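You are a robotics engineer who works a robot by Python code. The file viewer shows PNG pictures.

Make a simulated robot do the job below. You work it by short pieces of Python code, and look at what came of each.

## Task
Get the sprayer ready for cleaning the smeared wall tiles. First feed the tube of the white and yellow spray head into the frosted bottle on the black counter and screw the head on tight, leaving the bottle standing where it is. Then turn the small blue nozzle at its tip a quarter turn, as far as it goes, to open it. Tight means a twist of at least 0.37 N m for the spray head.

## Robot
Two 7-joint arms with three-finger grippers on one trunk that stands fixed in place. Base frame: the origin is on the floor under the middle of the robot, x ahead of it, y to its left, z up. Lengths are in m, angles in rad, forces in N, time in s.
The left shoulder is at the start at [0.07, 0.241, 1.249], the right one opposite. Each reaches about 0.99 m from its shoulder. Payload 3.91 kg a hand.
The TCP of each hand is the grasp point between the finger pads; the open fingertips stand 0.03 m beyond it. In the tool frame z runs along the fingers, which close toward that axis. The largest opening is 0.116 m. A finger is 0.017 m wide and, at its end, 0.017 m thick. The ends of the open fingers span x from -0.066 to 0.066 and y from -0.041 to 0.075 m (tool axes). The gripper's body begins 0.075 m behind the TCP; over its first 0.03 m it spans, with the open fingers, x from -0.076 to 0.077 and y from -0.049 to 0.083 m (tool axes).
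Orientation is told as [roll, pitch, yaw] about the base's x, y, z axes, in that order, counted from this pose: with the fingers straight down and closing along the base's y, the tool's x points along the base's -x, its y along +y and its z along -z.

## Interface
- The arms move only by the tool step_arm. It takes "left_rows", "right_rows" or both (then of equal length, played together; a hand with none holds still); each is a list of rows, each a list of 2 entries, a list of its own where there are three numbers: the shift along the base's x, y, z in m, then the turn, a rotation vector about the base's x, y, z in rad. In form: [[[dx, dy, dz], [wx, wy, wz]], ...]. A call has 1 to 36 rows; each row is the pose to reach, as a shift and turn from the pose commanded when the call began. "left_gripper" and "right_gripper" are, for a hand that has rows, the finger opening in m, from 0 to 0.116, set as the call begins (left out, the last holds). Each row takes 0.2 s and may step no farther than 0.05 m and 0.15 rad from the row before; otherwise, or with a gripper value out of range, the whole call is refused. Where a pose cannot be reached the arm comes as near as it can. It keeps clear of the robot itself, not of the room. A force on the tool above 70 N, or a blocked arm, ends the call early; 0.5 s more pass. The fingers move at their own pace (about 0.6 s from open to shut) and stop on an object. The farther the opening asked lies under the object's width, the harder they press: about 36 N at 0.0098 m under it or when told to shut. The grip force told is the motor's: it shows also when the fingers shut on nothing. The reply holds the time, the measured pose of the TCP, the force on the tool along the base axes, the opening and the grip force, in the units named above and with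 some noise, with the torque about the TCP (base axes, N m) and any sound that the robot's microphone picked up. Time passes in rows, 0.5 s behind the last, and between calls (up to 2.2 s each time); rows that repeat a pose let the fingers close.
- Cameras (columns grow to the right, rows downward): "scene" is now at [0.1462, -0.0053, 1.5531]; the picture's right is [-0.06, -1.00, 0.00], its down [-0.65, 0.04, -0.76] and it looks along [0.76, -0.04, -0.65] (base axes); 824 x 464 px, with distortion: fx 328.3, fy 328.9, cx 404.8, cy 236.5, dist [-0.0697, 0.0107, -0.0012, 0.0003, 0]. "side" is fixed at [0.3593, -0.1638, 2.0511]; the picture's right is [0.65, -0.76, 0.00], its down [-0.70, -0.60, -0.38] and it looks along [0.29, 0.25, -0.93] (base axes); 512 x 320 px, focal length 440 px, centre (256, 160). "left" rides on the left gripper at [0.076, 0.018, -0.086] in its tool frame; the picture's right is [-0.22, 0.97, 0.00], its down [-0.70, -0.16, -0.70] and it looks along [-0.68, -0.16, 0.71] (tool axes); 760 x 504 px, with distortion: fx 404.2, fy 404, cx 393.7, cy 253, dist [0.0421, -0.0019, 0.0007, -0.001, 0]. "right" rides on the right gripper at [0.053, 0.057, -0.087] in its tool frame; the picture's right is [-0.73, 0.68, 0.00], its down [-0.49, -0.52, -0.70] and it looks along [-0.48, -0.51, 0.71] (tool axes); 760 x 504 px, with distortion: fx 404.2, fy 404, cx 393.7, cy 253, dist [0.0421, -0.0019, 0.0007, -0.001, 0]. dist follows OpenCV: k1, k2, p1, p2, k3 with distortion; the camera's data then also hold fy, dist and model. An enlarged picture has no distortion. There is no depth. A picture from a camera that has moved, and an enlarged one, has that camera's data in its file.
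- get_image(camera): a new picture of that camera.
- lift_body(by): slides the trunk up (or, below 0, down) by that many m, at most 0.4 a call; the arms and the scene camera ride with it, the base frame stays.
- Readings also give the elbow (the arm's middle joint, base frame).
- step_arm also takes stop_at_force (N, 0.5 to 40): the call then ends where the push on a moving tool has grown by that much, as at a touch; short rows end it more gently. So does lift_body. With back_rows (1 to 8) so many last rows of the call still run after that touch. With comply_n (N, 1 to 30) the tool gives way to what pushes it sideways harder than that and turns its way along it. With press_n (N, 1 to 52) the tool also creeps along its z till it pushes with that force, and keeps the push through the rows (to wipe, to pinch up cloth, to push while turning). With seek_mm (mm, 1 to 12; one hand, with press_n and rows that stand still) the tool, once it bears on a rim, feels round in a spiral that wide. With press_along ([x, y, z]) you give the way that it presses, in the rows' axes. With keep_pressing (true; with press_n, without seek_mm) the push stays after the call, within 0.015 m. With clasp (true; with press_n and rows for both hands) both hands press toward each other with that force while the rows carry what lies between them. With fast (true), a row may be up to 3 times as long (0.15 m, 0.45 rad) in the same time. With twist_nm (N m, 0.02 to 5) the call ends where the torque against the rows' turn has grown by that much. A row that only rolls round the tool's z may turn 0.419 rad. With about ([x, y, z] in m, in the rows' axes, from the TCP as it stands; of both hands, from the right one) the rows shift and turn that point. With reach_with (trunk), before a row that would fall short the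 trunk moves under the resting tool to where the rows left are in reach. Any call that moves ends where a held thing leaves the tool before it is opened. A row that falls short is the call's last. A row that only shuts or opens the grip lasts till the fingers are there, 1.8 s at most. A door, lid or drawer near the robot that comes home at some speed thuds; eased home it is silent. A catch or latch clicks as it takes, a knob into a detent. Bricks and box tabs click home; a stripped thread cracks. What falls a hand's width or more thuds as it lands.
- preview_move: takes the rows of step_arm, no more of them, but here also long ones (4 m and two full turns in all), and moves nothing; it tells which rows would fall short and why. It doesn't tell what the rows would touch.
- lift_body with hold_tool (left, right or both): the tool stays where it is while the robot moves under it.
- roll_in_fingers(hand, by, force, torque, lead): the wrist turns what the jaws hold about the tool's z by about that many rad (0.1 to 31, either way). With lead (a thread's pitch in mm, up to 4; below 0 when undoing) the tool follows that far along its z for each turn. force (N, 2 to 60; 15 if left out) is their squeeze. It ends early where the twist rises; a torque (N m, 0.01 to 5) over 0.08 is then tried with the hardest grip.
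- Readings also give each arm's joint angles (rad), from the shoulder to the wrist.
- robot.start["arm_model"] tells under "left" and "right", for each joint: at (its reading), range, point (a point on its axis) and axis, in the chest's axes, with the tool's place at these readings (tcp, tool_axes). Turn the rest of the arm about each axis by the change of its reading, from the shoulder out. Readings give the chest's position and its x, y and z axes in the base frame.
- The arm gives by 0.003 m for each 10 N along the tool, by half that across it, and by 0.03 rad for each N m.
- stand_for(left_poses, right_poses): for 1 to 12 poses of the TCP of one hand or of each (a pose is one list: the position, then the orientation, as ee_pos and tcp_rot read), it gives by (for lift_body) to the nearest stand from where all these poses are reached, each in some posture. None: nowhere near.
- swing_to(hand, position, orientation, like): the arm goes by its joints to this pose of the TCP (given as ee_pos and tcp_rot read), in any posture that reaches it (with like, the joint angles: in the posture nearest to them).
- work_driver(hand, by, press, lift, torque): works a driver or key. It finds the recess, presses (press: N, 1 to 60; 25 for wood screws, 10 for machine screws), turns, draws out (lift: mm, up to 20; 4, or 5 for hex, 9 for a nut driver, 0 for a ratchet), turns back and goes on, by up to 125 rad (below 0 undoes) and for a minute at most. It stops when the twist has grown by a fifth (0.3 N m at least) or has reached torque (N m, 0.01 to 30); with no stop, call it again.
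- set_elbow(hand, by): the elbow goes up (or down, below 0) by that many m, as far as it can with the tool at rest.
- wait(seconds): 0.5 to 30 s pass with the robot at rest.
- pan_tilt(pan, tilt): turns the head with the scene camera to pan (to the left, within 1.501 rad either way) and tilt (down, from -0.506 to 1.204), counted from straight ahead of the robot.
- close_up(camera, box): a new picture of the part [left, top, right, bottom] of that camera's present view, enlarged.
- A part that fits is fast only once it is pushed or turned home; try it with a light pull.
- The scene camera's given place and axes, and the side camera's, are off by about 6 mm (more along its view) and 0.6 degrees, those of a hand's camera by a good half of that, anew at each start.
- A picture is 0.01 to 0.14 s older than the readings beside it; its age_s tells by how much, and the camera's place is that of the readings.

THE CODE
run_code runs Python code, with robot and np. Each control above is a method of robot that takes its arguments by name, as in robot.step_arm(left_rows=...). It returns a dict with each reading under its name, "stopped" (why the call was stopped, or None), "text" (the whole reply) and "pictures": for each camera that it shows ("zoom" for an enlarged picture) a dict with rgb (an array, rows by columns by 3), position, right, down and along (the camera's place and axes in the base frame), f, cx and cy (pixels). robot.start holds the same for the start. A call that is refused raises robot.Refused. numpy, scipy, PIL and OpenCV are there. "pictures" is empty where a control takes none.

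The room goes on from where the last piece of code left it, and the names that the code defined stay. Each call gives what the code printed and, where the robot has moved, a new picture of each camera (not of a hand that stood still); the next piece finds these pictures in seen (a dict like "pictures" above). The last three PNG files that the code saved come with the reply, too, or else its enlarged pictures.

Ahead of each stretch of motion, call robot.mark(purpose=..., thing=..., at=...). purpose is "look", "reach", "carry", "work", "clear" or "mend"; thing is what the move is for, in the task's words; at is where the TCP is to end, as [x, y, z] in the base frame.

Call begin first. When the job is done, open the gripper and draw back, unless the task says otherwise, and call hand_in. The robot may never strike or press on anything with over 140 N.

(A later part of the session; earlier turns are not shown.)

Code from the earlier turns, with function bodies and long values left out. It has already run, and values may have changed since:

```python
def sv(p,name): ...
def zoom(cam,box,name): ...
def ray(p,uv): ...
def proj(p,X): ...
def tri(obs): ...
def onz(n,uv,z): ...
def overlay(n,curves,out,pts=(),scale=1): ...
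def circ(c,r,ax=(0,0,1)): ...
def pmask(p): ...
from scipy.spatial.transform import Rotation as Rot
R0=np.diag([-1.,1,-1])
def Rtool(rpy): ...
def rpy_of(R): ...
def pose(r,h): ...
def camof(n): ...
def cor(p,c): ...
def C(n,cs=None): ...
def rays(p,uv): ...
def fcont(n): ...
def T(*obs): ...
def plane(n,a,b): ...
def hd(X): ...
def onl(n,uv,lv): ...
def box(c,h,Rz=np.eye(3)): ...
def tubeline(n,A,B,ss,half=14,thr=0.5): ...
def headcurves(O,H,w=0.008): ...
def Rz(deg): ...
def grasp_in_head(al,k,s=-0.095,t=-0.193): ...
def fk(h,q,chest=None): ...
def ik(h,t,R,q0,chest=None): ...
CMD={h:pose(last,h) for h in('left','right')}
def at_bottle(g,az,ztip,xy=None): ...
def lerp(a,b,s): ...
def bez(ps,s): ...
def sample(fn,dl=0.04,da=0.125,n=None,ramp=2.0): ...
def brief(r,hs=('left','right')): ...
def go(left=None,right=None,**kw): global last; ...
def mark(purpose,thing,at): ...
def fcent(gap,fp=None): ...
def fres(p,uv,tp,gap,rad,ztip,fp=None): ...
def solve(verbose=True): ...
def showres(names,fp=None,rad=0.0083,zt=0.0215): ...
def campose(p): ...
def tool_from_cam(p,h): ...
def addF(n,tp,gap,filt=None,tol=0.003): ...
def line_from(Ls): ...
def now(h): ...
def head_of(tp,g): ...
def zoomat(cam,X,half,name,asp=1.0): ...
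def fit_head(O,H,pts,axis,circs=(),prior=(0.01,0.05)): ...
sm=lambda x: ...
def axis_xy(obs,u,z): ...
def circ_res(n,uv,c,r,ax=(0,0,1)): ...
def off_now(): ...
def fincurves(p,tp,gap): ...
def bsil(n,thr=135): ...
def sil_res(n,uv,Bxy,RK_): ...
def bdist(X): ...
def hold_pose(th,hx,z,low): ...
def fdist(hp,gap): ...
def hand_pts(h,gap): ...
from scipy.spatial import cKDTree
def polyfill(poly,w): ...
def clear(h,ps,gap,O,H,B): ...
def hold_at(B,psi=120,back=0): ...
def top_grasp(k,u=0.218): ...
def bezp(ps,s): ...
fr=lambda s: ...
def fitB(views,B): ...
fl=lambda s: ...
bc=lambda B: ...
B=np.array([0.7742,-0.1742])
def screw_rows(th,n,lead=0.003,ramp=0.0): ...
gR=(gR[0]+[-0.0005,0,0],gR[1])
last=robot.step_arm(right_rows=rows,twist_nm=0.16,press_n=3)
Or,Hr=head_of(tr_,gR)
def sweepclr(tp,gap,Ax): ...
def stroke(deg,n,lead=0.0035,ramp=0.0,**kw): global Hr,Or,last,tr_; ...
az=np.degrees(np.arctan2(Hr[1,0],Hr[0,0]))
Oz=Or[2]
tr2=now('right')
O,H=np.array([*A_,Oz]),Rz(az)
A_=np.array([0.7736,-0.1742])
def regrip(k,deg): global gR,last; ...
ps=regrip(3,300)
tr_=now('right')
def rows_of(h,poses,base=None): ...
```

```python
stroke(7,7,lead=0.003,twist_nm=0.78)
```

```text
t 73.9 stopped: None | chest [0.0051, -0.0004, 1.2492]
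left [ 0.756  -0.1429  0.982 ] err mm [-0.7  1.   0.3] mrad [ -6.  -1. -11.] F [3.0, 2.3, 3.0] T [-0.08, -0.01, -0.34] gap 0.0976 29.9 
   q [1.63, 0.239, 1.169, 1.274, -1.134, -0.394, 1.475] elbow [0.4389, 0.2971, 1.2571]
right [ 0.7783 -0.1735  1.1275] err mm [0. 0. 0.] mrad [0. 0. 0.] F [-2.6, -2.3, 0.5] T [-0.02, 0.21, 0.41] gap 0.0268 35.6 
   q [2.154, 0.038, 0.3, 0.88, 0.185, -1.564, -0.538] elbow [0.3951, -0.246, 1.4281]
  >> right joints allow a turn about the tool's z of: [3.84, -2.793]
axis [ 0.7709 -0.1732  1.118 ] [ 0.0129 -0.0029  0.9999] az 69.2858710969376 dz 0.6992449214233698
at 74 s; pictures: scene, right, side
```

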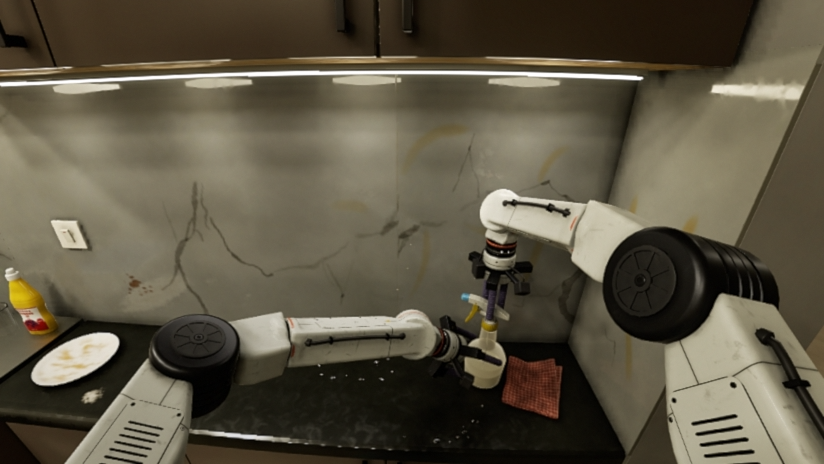

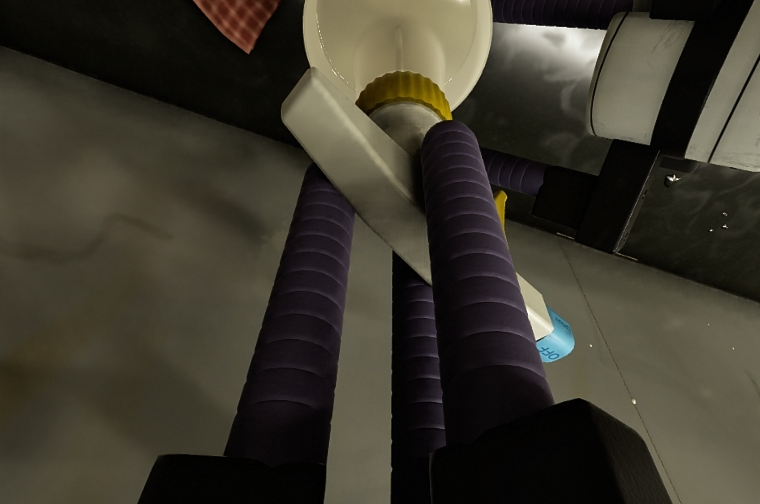

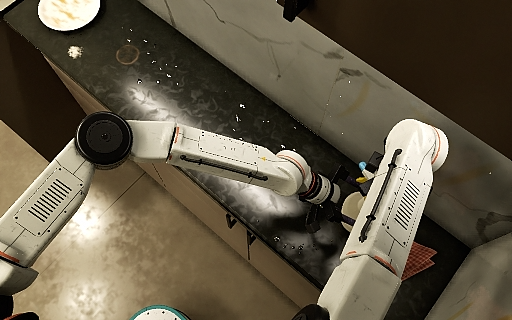

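```python
stroke(4,4,lead=0.003,twist_nm=0.25)
for h in('left','right'):
    t=np.array(last[h+'_ee_pos']);print(h,'about axis',last[h+'_torque'][2]+np.cross(t-[0.7715,-0.1735,t[2]],last[h+'_force'])[2])
zoomat('scene',[*B,1.07],16,'s_c3');zoom('left',[40,280,220,420],'l_n1')
```

```text
t 77.1 stopped: None | chest [0.0051, -0.0005, 1.2492]
left [ 0.7557 -0.143   0.9819] err mm [-1.   0.9  0.2] mrad [ -5.  -2. -14.] F [3.6, 0.1, 4.0] T [-0.09, 0.04, -0.39] gap 0.0976 30.5 
   q [1.627, 0.241, 1.173, 1.272, -1.133, -0.398, 1.468] elbow [0.4389, 0.2971, 1.2571]
right [ 0.7776 -0.1733  1.1271] err mm [0. 0. 0.] mrad [0. 0. 0.] F [-1.5, -1.0, 2.7] T [0.01, 0.13, 0.55] gap 0.0263 36.1 
   q [2.157, 0.035, 0.286, 0.885, 0.199, -1.557, -0.478] elbow [0.3973, -0.2434, 1.4296]
  >> right joints allow a turn about the tool's z of: [3.665, -2.967]
axis [ 0.7709 -0.1733  1.1179] [ 0.0131 -0.0047  0.9999] az 65.2659361336709 dz -0.1143658416256077
left about axis -0.50138
right about axis 0.5442
at 78 s; pictures: scene, right, side, s_c3.png, l_n1.png
```

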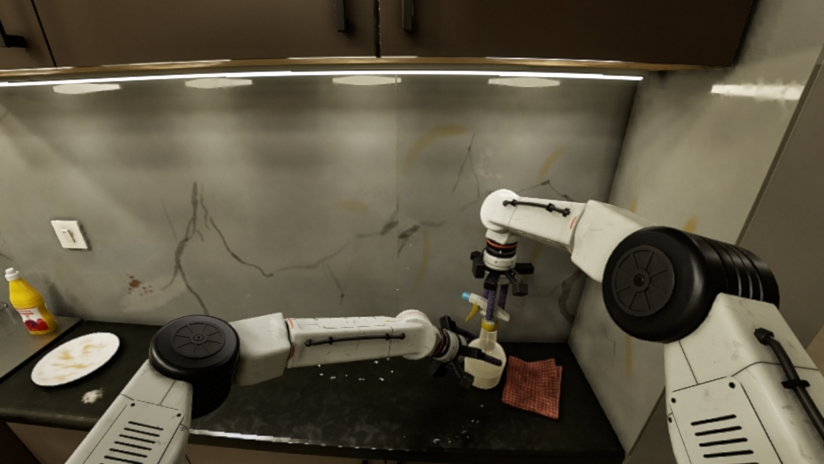

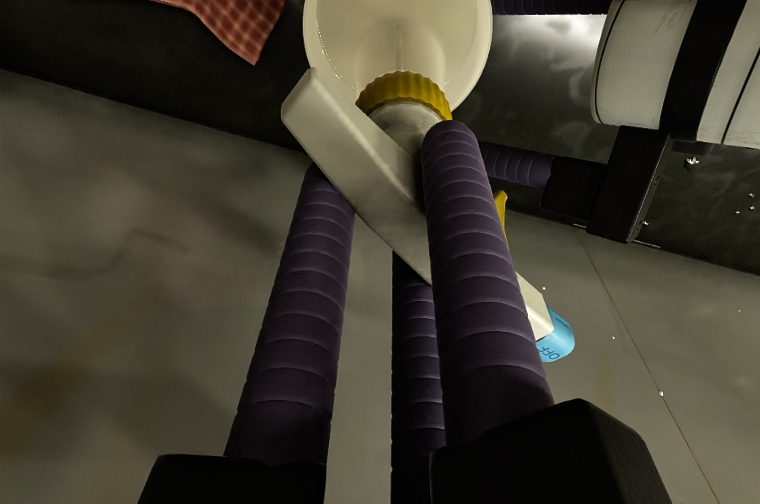

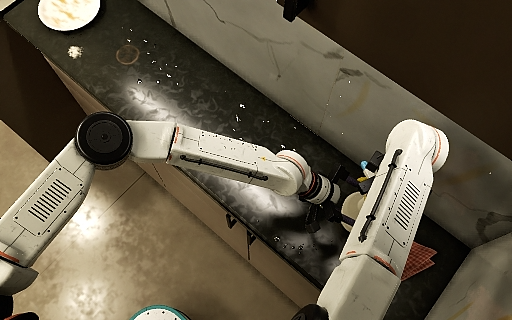

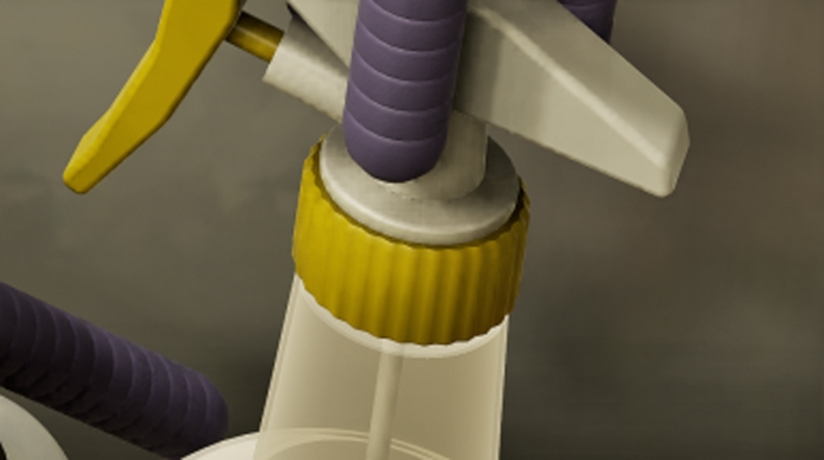

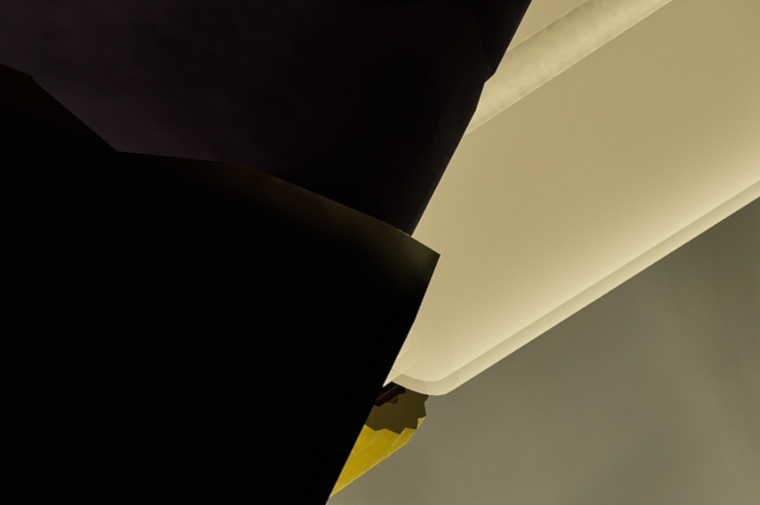

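```python
tl=now('left');tr_=now('right');Ax=np.array([0.7712,-0.1735]);Oz=0.9097
def noz_pose(O,H,back=0.0,roll=0.0):
    Rr=Rot.from_rotvec(np.radians(roll)*np.array([1.,0,0])).as_matrix()
    R=hold_pose(0,0,0,90)[1];t=np.array([0.0655+0.0211+back,0,0.2234])+Rr@[0,0,0.0009]
    return O+H@t,H@Rr@R
for a in(65.3,75,80,83,85,87):
    O_,H_=np.array([*Ax,Oz]),Rz(a);seq=[noz_pose(O_,H_,0.03)]+[noz_pose(O_,H_,0,r_) for r_ in(0,45,95)]
    mid=lerp(tl,seq[0],0.5);mid=(mid[0]+[-0.03,0.04,0],mid[1])
    print(a,'wall',clear('left',seq,0.03,O_,H_,B)[:,3].min().round(3),robot.preview_move(left_rows=rows_of('left',[mid]+seq,tl))['text'][:170])
```

```text
65.3 wall -0.071 left hand would fall short: row 2, 3, 4, 5 (row 2: the arm is stretched; short by 0.056 m and 0.314 rad; no clear posture reaches the last pose from here; with reach_with
75 wall -0.02 left hand would fall short: row 2, 3, 4, 5 (row 2: the arm is stretched; short by 0.026 m and 0.14 rad; no clear posture reaches the last pose from here; it does with the
80 wall 0.006 left hand would fall short: row 2, 3, 4, 5 (row 2: the arm is stretched; short by 0.005 m and 0.017 rad; the last pose is in reach with the trunk moved by -0.1 m; with re
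83 wall 0.015 every row is in reach
85 wall 0.021 every row is in reach
87 wall 0.027 every row is in reach
at 81 s; pictures: scene, side
```

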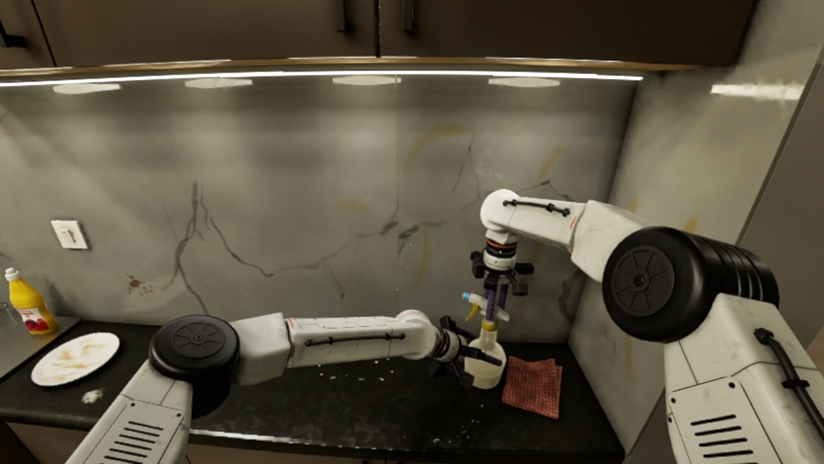

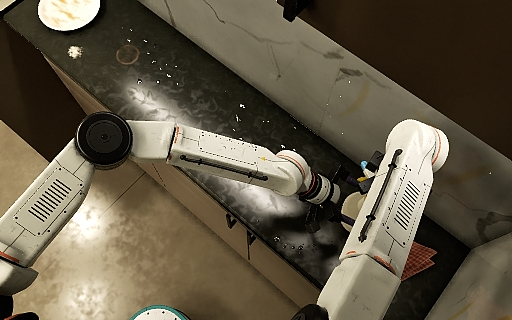

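```python
def about(tp,c,deg): c=np.array([c[0],c[1],0]);return c+Rz(deg)@(tp[0]-c),Rz(deg)@tp[1]
CMD['left']=tl;CMD['right']=tr_
psl=sample(lambda s:about(tl,[0.772,-0.174],21*s),da=0.05);psr=sample(lambda s:about(tr_,Ax,22*s),n=len(psl))
pv=robot.preview_move(left_rows=rows_of('left',psl),right_rows=rows_of('right',psr))['text'];print(len(psl),pv)
if pv.startswith('every'):
    mark('work','swivel the frosted bottle on its spot, to reach the blue nozzle',psl[-1][0])
    go(left=psl,right=psr)
    tr_=now('right');Or,Hr=head_of(tr_,gR);print('axis',Or+Hr@[0,0,0.21],Hr[:,2],'az',np.degrees(np.arctan2(Hr[1,0],Hr[0,0])))
```

```text
10 every row is in reach
t 87.0 stopped: None | chest [0.0067, -0.0014, 1.2492]
left [ 0.7446 -0.1507  0.9834] err mm [-0.6 -0.3  0.6] mrad [2. 6. 1.] F [1.9, -2.7, 1.5] T [-0.06, 0.02, -0.15] gap 0.0971 28.8 
   q [2.051, -0.143, 0.55, 1.431, 0.227, 0.204, 0.738] elbow [0.4046, 0.1717, 1.3941]
right [ 0.7767 -0.1718  1.1268] err mm [ 0.2 -0.2  1. ] mrad [  5.   1. -15.] F [-3.5, 1.3, 1.0] T [0.16, 0.27, 0.03] gap 0.0263 35.5 
   q [2.143, 0.061, 0.358, 0.878, 0.129, -1.581, -0.801] elbow [0.3949, -0.2507, 1.4246]
  >> left joints allow a turn about the tool's z of: [1.745, -4.887]
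  >> right joints allow a turn about the tool's z of: [4.014, -2.618]
axis [ 0.7705 -0.1741  1.1172] [ 0.0165 -0.0017  0.9999] az 86.46692696170398
at 87 s; pictures: scene, right, left, side
```

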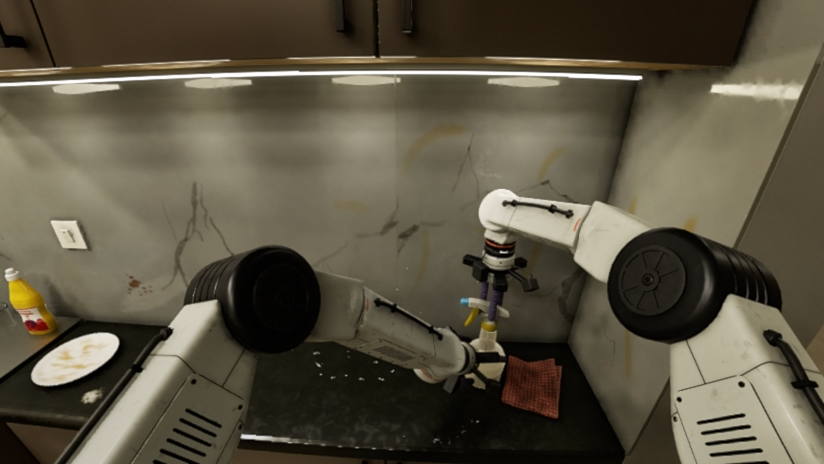

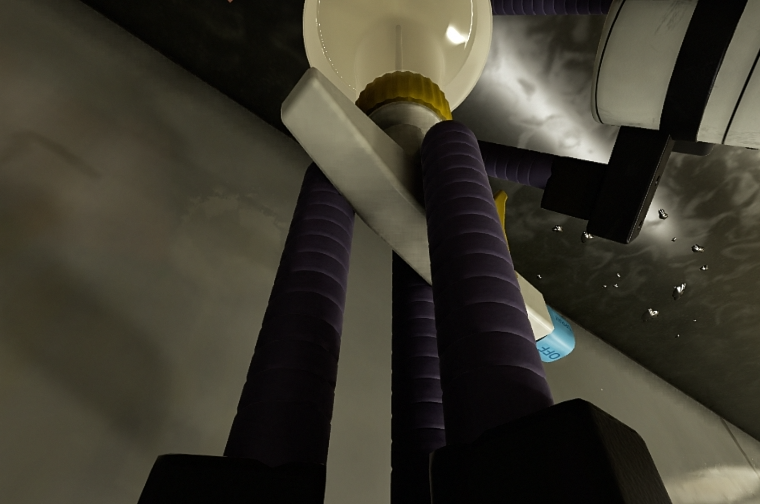

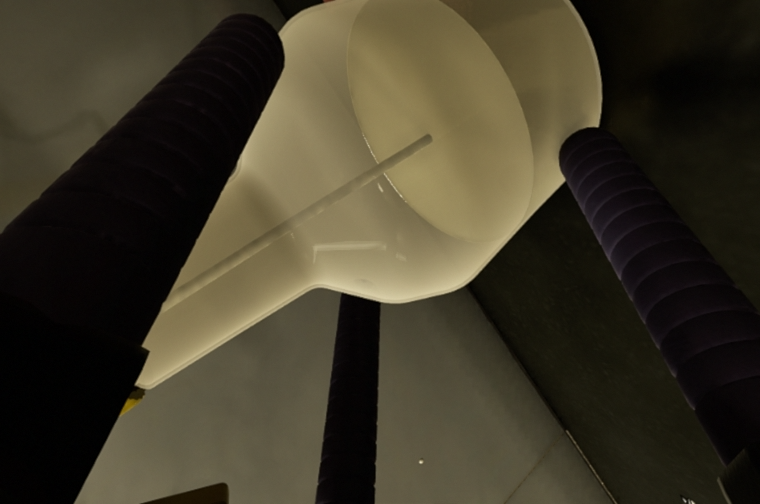

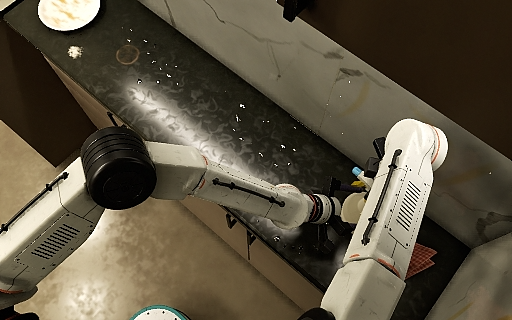

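```python
stroke(3,4,lead=0.0,twist_nm=0.5)
for h in('left','right'):
    t=np.array(last[h+'_ee_pos']);print(h,'about axis',last[h+'_torque'][2]+np.cross(t-[0.771,-0.174,t[2]],last[h+'_force'])[2])
```

```text
t 90.4 stopped: None | chest [0.0064, -0.0011, 1.2493]
left [ 0.7459 -0.1499  0.9842] err mm [0.7 0.5 1.4] mrad [ 1.  5. -5.] F [2.2, -2.4, 0.8] T [-0.09, 0.02, -0.47] gap 0.0971 28.8 
   q [2.049, -0.141, 0.552, 1.429, 0.223, 0.197, 0.735] elbow [0.4066, 0.1729, 1.3935]
right [ 0.7767 -0.1715  1.1267] err mm [0. 0. 0.] mrad [0. 0. 0.] F [-1.4, 1.7, 2.8] T [0.22, 0.28, 0.5] gap 0.0263 36.3 
   q [2.147, 0.061, 0.353, 0.883, 0.133, -1.574, -0.778] elbow [0.3962, -0.2521, 1.4233]
  >> right joints allow a turn about the tool's z of: [4.014, -2.618]
axis [ 0.7719 -0.1731  1.1175] [ 0.0139 -0.0024  0.9999] az 84.70519003795306 dz -0.6859776740799628
left about axis -0.4627799999999999
right about axis 0.5131899999999998
at 90 s; pictures: scene, side
```

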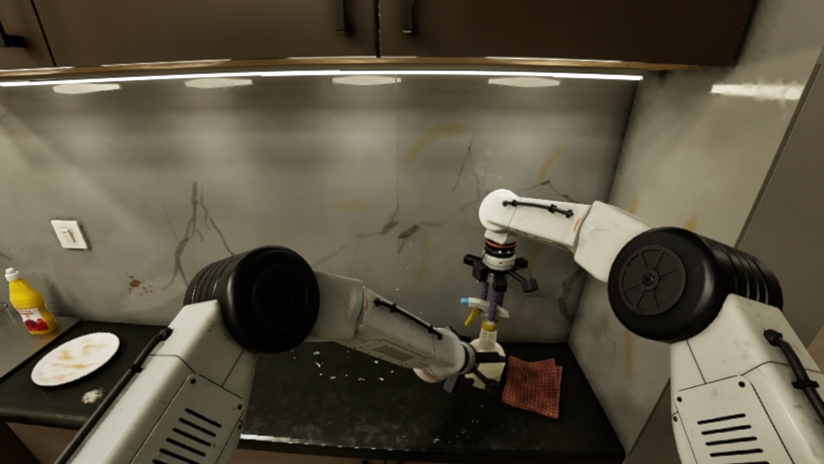

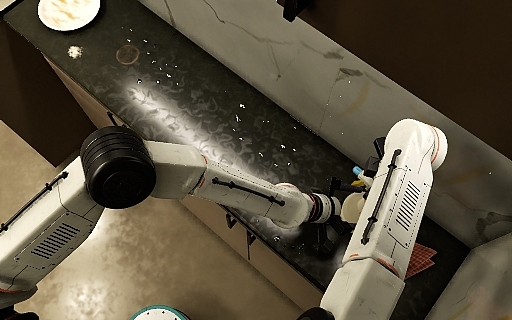

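```python
mark('clear','frosted bottle',CMD['left'][0])
go(left=[CMD['left']],left_gripper=0.116);brief(last,['right'])
tr_=now('right');Or,Hr=head_of(tr_,gR);print('axis',Or+Hr@[0,0,0.21],Hr[:,2],'az',np.degrees(np.arctan2(Hr[1,0],Hr[0,0])))
O,H=Or+[0,0,0.0025],Hr
N_=O+H@[0.06,0,0.22]
zoomat('scene',N_-[0,0.03,0.02],22,'s_n1');zoomat('side',N_,16,'d_n1');zoom('right',[270,50,600,380],'r_n1')
for n,sc in(('s_n1',1.5),('d_n1',2),('r_n1',1.5)): overlay(C(n),headcurves(O,H),'o_'+n+'.png',scale=sc)
```

```text
t 92.4 stopped: None | chest [0.0059, -0.0012, 1.2494]
left [ 0.746  -0.1492  0.9836] err mm [0.8 1.2 0.8] mrad [ 2.  3. 12.] F [0.1, 0.3, 0.0] T [-0.06, -0.01, -0.01] gap 0.116 0.0 
   q [2.054, -0.152, 0.541, 1.433, 0.237, 0.209, 0.742] elbow [0.4042, 0.1687, 1.3955]
  >> left_mean force: [0.76, -0.8, 0.29]
  >> right_mean force: [-0.72, 0.77, 2.6]
  >> left joints allow a turn about the tool's z of: [1.745, -4.887]
t 92.4 stopped: None | chest [0.0059, -0.0012, 1.2494]
right [ 0.778  -0.1723  1.1264] err mm [ 1.3 -0.8 -0.3] mrad [ -1.  -3. -22.] F [-0.6, -1.3, 3.2] T [-0.04, 0.27, 0.0] gap 0.0263 35.7 
   q [2.147, 0.059, 0.347, 0.881, 0.136, -1.573, -0.759] elbow [0.3962, -0.2521, 1.4233]
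  >> left_mean force: [0.76, -0.8, 0.29]
  >> right_mean force: [-0.72, 0.77, 2.6]
  >> left joints allow a turn about the tool's z of: [1.745, -4.887]
axis [ 0.7701 -0.174   1.1177] [ 0.013  -0.0019  0.9999] az 83.4854034871703
at 92 s; pictures: scene, left, side, o_s_n1.png, o_d_n1.png, o_r_n1.png
```

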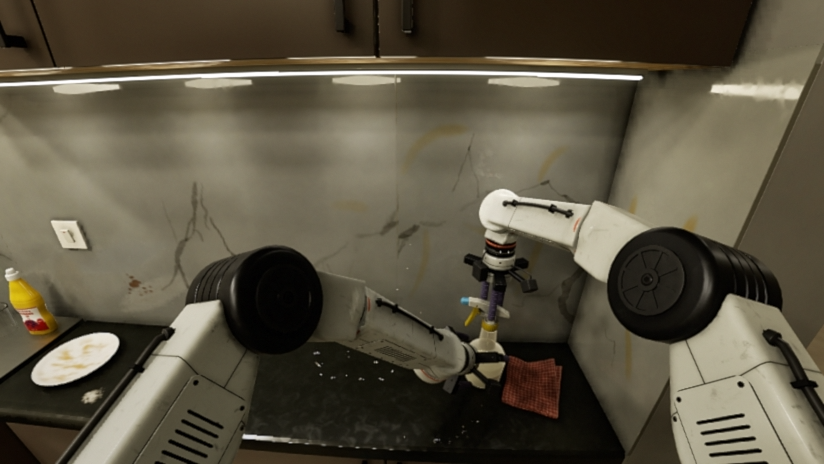

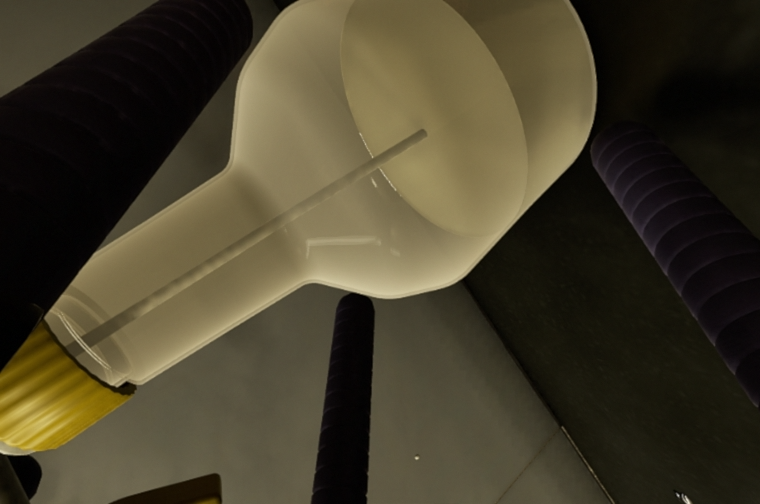

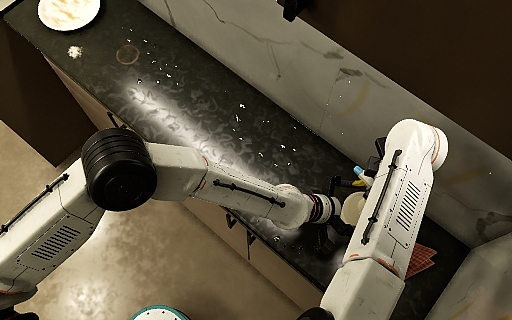

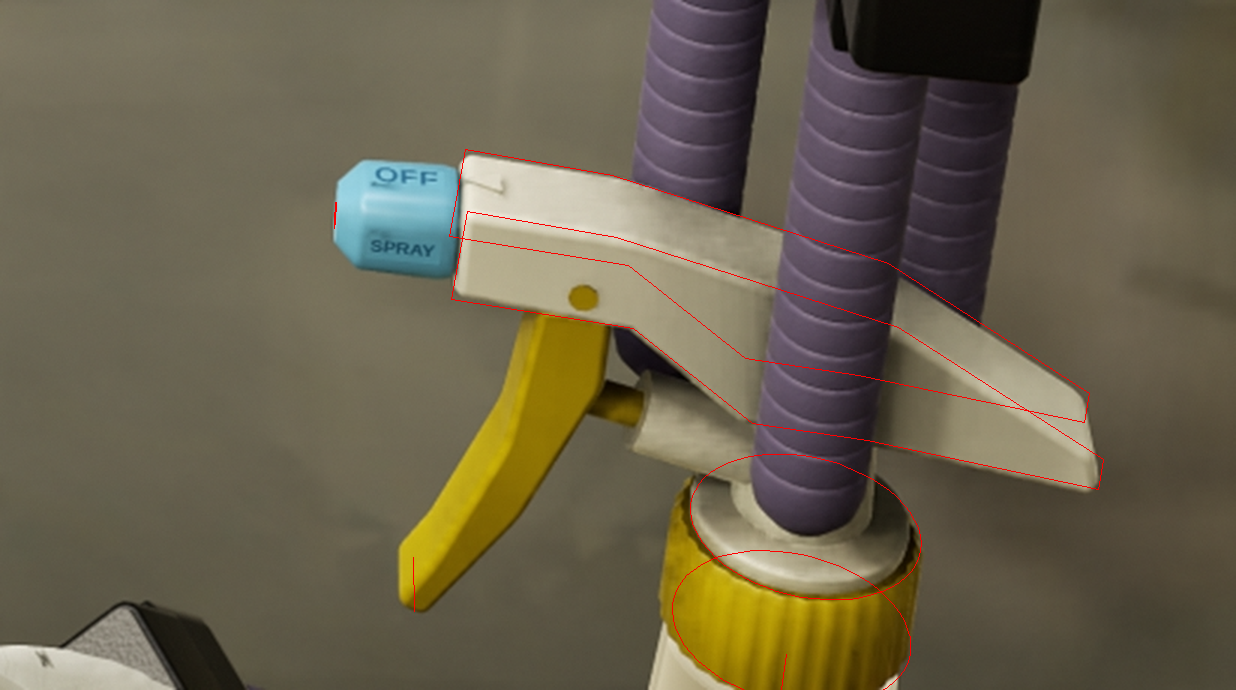

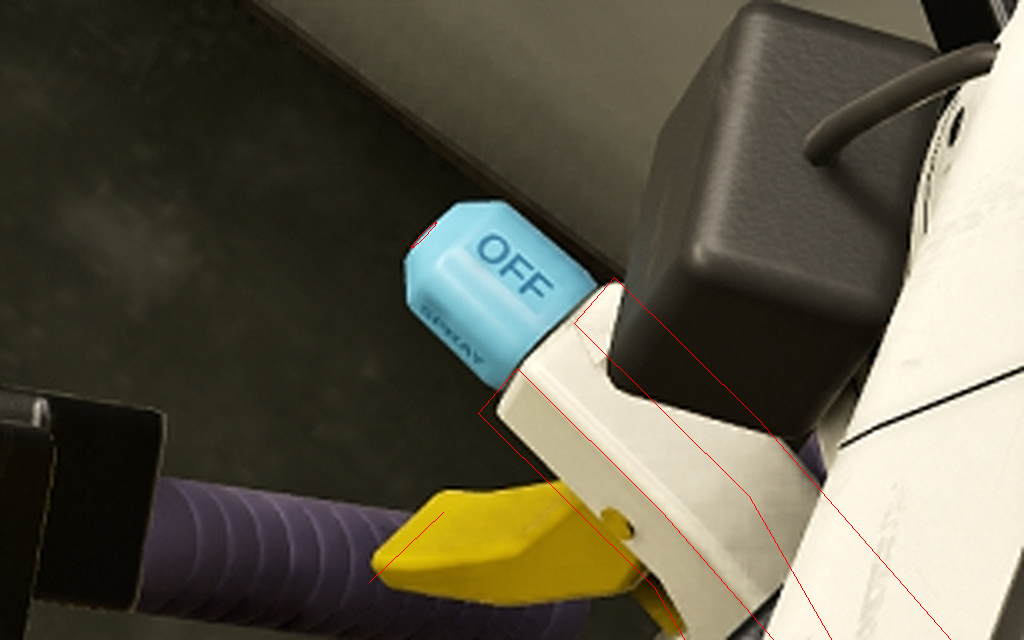

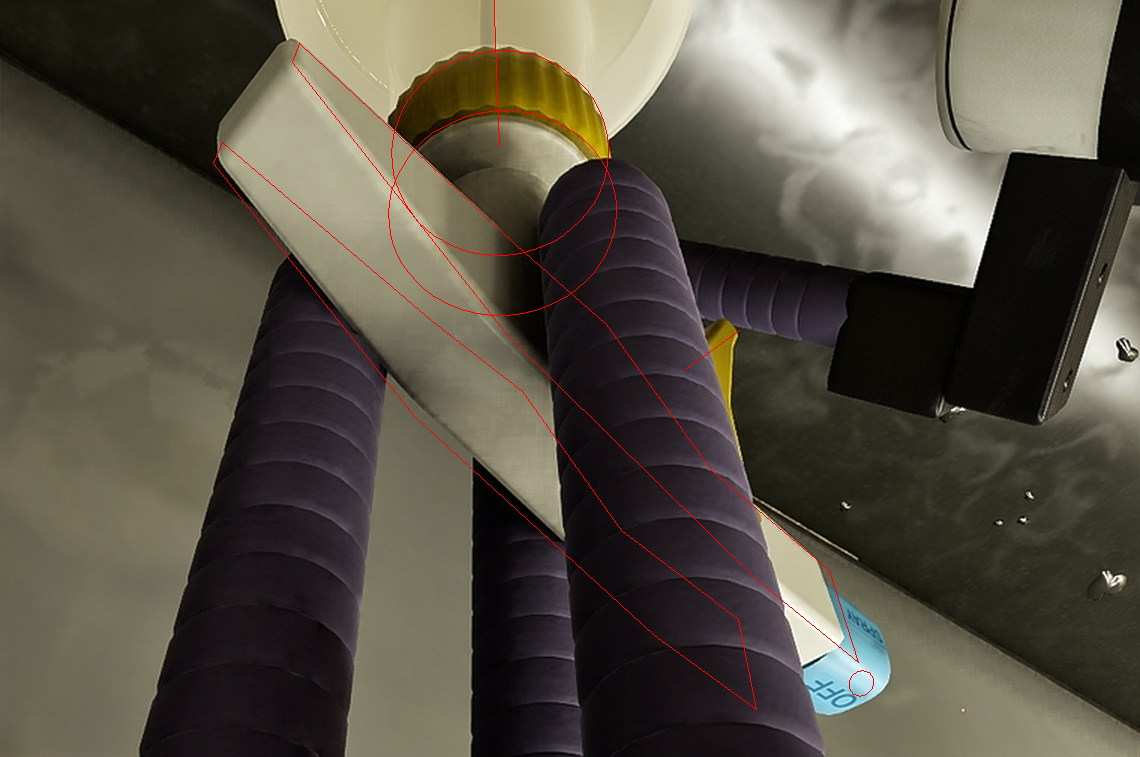

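```python
def noz_pose(O,H,back=0.0,roll=0.0,off=2.5):
    a=np.degrees(np.arctan2(H[1,0],H[0,0]));c=O+H@[0.0655,0,0.2234];Hh=Rz(a+off)
    Rr=Rot.from_rotvec(np.radians(roll+0.7)*np.array([1.,0,0])).as_matrix()
    return c+Hh@(np.array([0.0211+back,0,0])+Rr@[0,0,0.0008]),Hh@Rr@hold_pose(0,0,0,90)[1]
tl=now('left');CMD['left']=tl;NP=noz_pose(O,H,0.026);Bn=(O+H@[0,0,0.04])[:2];print(Bn)
c1=(tl[0]-0.13*tl[1][:,2]+[0,0,-0.015],tl[1]);c2=(NP[0]-0.075*NP[1][:,2]+[-0.04,0,-0.01],lerp(tl,NP,0.75)[1])
psl=sample(lambda s:bez([tl,c1,c2,NP],s),dl=0.025,da=0.1);print(len(psl))
rp=cKDTree(hand_pts('right',0.027)@tr_[1].T+tr_[0])
mut=[rp.query(hand_pts('left',0.116)@a[1].T+a[0])[0].min() for a in psl]
print(np.c_[[p[0] for p in psl],clear('left',psl,0.116,O,H,Bn),mut])
tail=[noz_pose(O,H,0,r_) for r_ in(0,20,40,60,80,98)]
print(clear('left',tail,0.02,O,H,Bn),[rp.query(hand_pts('left',0.02)@a[1].T+a[0])[0].min().round(3) for a in tail])
print(robot.preview_move(left_rows=rows_of('left',psl+tail))['text'])
zoom('left',[0,270,200,460],'l_n1')
```

```text
[ 0.7679 -0.1737]
16
[[ 0.7406 -0.1437  0.9874  0.0254  0.0034  0.0111  0.0781  0.2189  0.066 ]
 [ 0.7317 -0.1345  0.9969  0.029   0.0113  0.0205  0.0869  0.2282  0.0684]
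 [ 0.7213 -0.1193  1.0122  0.0308  0.0283  0.0353  0.0968  0.244   0.0676]
 [ 0.7147 -0.1029  1.0284  0.0312  0.0401  0.0505  0.1025  0.2617  0.0628]
 [ 0.7125 -0.0861  1.0449  0.0338  0.0538  0.066   0.1039  0.2807  0.0568]
 [ 0.7138 -0.0721  1.0592  0.0431  0.0671  0.0794  0.102   0.2978  0.0589]
 [ 0.7173 -0.0608  1.0715  0.0487  0.0789  0.091   0.0984  0.3128  0.0665]
 [ 0.7223 -0.0515  1.0825  0.0456  0.0851  0.1015  0.0937  0.3262  0.0754]
 [ 0.7284 -0.0442  1.0924  0.0453  0.0899  0.1112  0.0883  0.3377  0.0827]
 [ 0.7354 -0.0389  1.1015  0.0467  0.0934  0.1203  0.0824  0.3474  0.0891]
 [ 0.7431 -0.0357  1.1098  0.048   0.0958  0.1289  0.0762  0.3554  0.0829]
 [ 0.7515 -0.0351  1.1174  0.0483  0.0965  0.137   0.0697  0.3613  0.0726]
 [ 0.7606 -0.0378  1.1242  0.048   0.0952  0.1445  0.0589  0.3642  0.0618]
 [ 0.7704 -0.0454  1.13    0.0435  0.0857  0.1478  0.0435  0.3625  0.05  ]
 [ 0.7775 -0.0551  1.1332  0.0316  0.0746  0.1479  0.0321  0.3517  0.0421]
 [ 0.7811 -0.062   1.1344  0.024   0.0672  0.1478  0.0264  0.344   0.038 ]]
[[0.0003 0.0646 0.1478 0.0282 0.321 ]
 [0.0013 0.0655 0.1494 0.0219 0.3209]
 [0.0017 0.0679 0.1608 0.0217 0.3209]
 [0.0003 0.0717 0.1765 0.0283 0.321 ]
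 [0.0007 0.0686 0.1592 0.0424 0.3213]
 [0.001  0.0658 0.1487 0.0424 0.3213]] [np.float64(0.028), np.float64(0.029), np.float64(0.028), np.float64(0.028), np.float64(0.028), np.float64(0.028)]
every row is in reach
at 92 s; pictures: scene, side, l_n1.png
```

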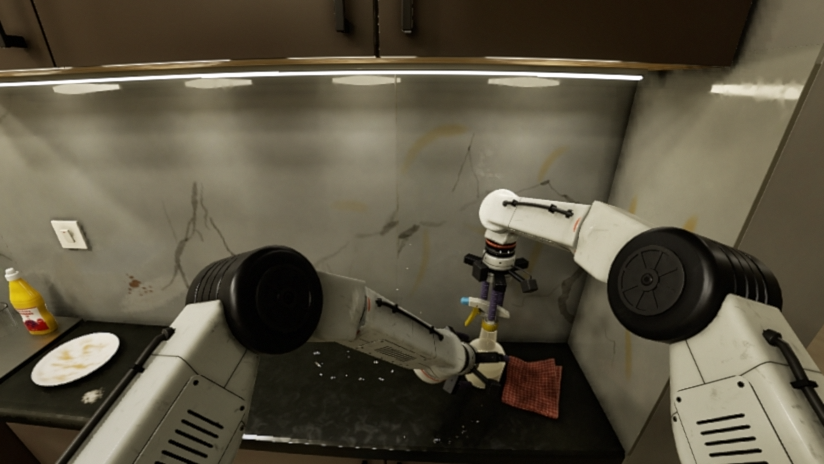

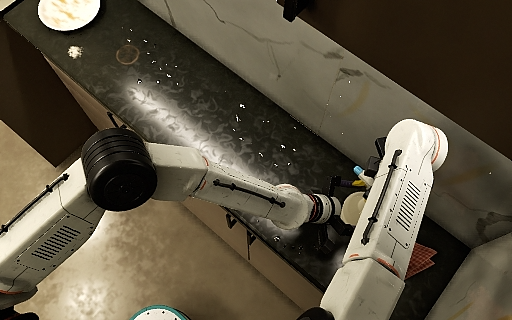

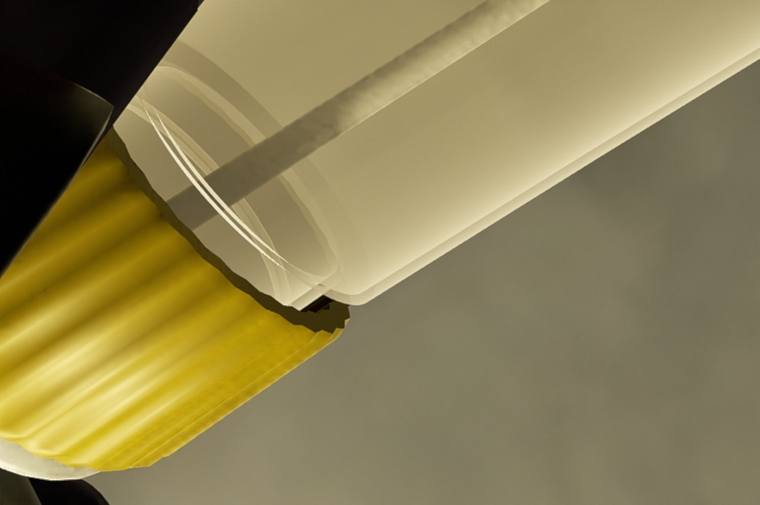

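```python
mark('reach','small blue nozzle',noz_pose(O,H)[0])
go(left=psl);brief(last,['right'])
tl=now('left');print('settled',1000*(tl[0]-NP[0]),1000*Rot.from_matrix(tl[1]@NP[1].T).as_rotvec())
tr_=now('right');Or,Hr=head_of(tr_,gR);O,H=Or+[0,0,0.0025],Hr
N_=O+H@[0.066,0,0.2234]
zoomat('scene',N_,30,'s_n1');zoomat('left',N_,60,'l_n2');zoomat('side',N_,16,'d_n1')
for n,sc in(('s_n1',1.3),('l_n2',1.3),('d_n1',1.6)): overlay(C(n),headcurves(O,H)+(fincurves(C(n),tl,0.116) if n[0]!='l' else []),'o_'+n+'.png',scale=sc)
```

```text
t 96.7 stopped: None | chest [0.0083, 0.0008, 1.2481]
left [ 0.7803 -0.0674  1.1335] err mm [-0.8 -5.4 -0.9] mrad [ 1. -0.  1.] F [-0.6, 0.2, 0.7] T [-0.03, 0.02, -0.02] gap 0.116 0.1 
   q [1.372, 0.255, 1.695, 0.724, 0.251, -1.393, 0.298] elbow [0.4304, 0.3026, 1.1788]
  >> left joints allow a turn about the tool's z of: [3.491, -2.793]
t 96.7 stopped: None | chest [0.0083, 0.0008, 1.2481]
right [ 0.7779 -0.1718  1.1265] err mm [ 1.2 -0.3 -0.2] mrad [ -4.  -1. -22.] F [-0.9, -2.0, 2.0] T [-0.01, 0.24, 0.05] gap 0.0263 35.6 
   q [2.15, 0.059, 0.346, 0.887, 0.134, -1.569, -0.759] elbow [0.3946, -0.2523, 1.4274]
  >> left joints allow a turn about the tool's z of: [3.491, -2.793]
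settled [-0.5475 -3.1685 -1.5638] [-1.6751  0.2232 -0.0188]
at 97 s; pictures: scene, left, side, o_s_n1.png, o_l_n2.png, o_d_n1.png
```

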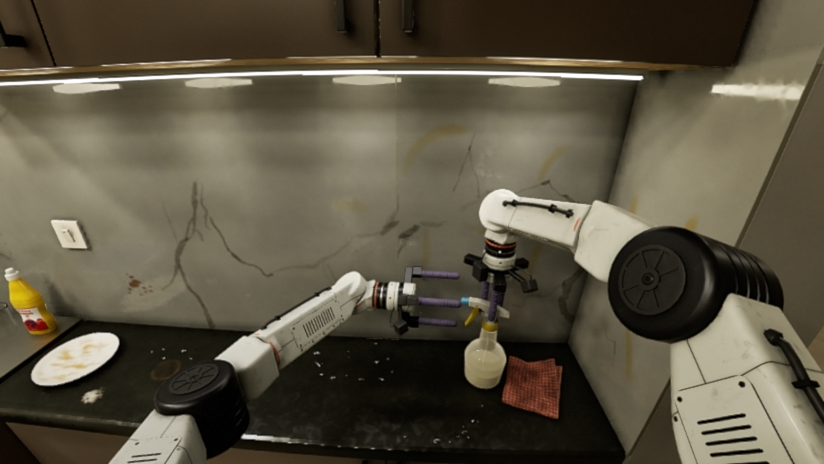

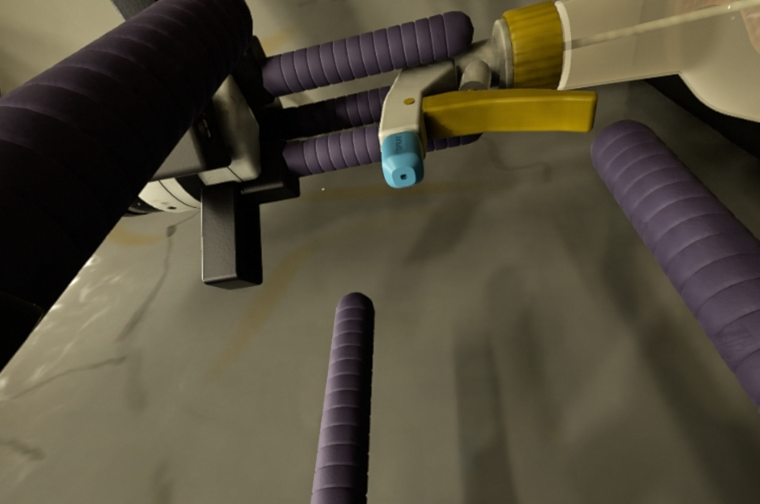

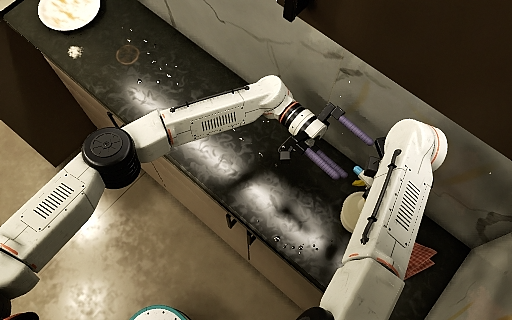

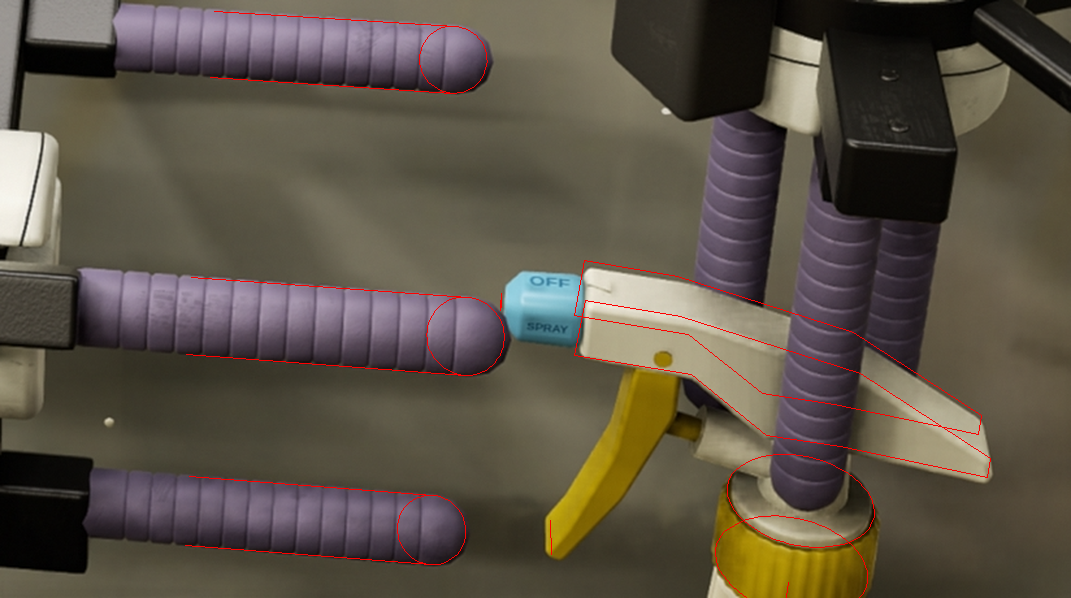

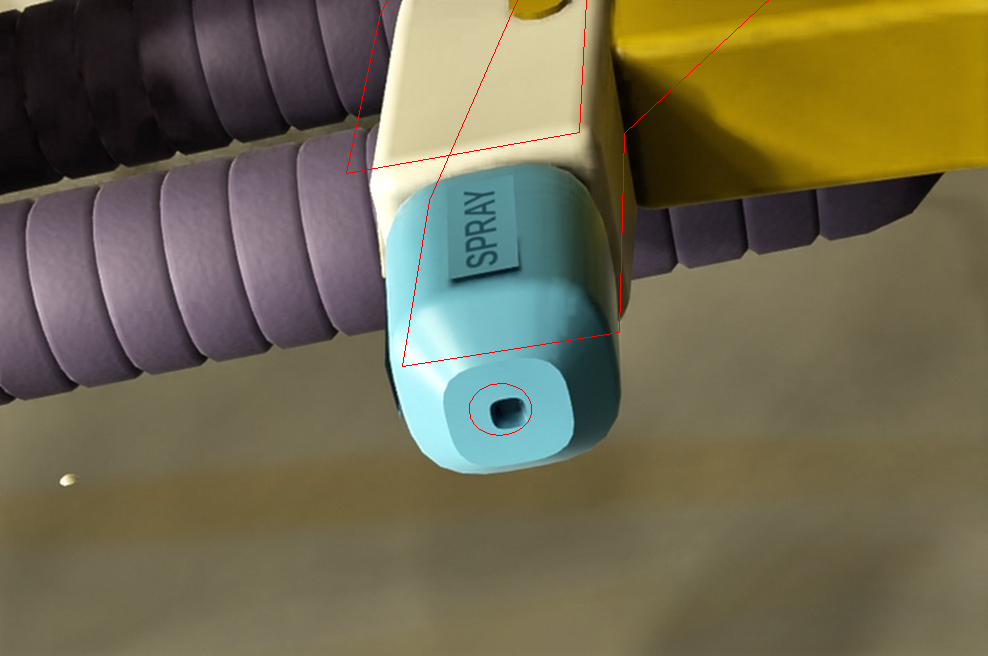

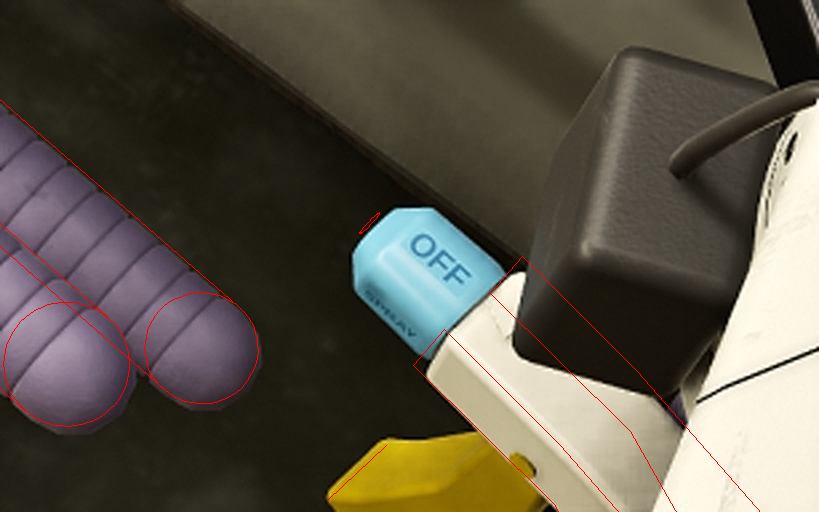

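```python
O=O+[0,0,-0.0005]
NG=noz_pose(O,H,0.0013);a=CMD['left'];tgt=(NG[0]-0.7*(tl[0]-NP[0]),NG[1])
go(left=sample(lambda s:lerp(a,tgt,s),dl=0.008),left_gripper=0.036)
tl=now('left');print('settled, head axes',1000*H.T@(tl[0]-NG[0]))
zoomat('scene',N_,18,'s_n1');zoomat('left',N_,110,'l_n2');zoomat('side',N_,16,'d_n1')
```

```text
t 98.2 stopped: None | chest [0.0082, 0.0007, 1.2481]
left [ 0.781  -0.0859  1.1362] err mm [-0.2 -2.8  1.3] mrad [ 1. -4. -3.] F [0.0, -0.3, 0.2] T [-0.03, 0.0, -0.04] gap 0.0361 0.0 
   q [1.379, 0.216, 1.688, 0.696, 0.253, -1.382, 0.291] elbow [0.4321, 0.2909, 1.1822]
  >> left joints allow a turn about the tool's z of: [3.491, -2.793]
settled, head axes [0.6864 0.3692 0.991 ]
at 98 s; pictures: scene, left, side, s_n1.png, l_n2.png, d_n1.png
```

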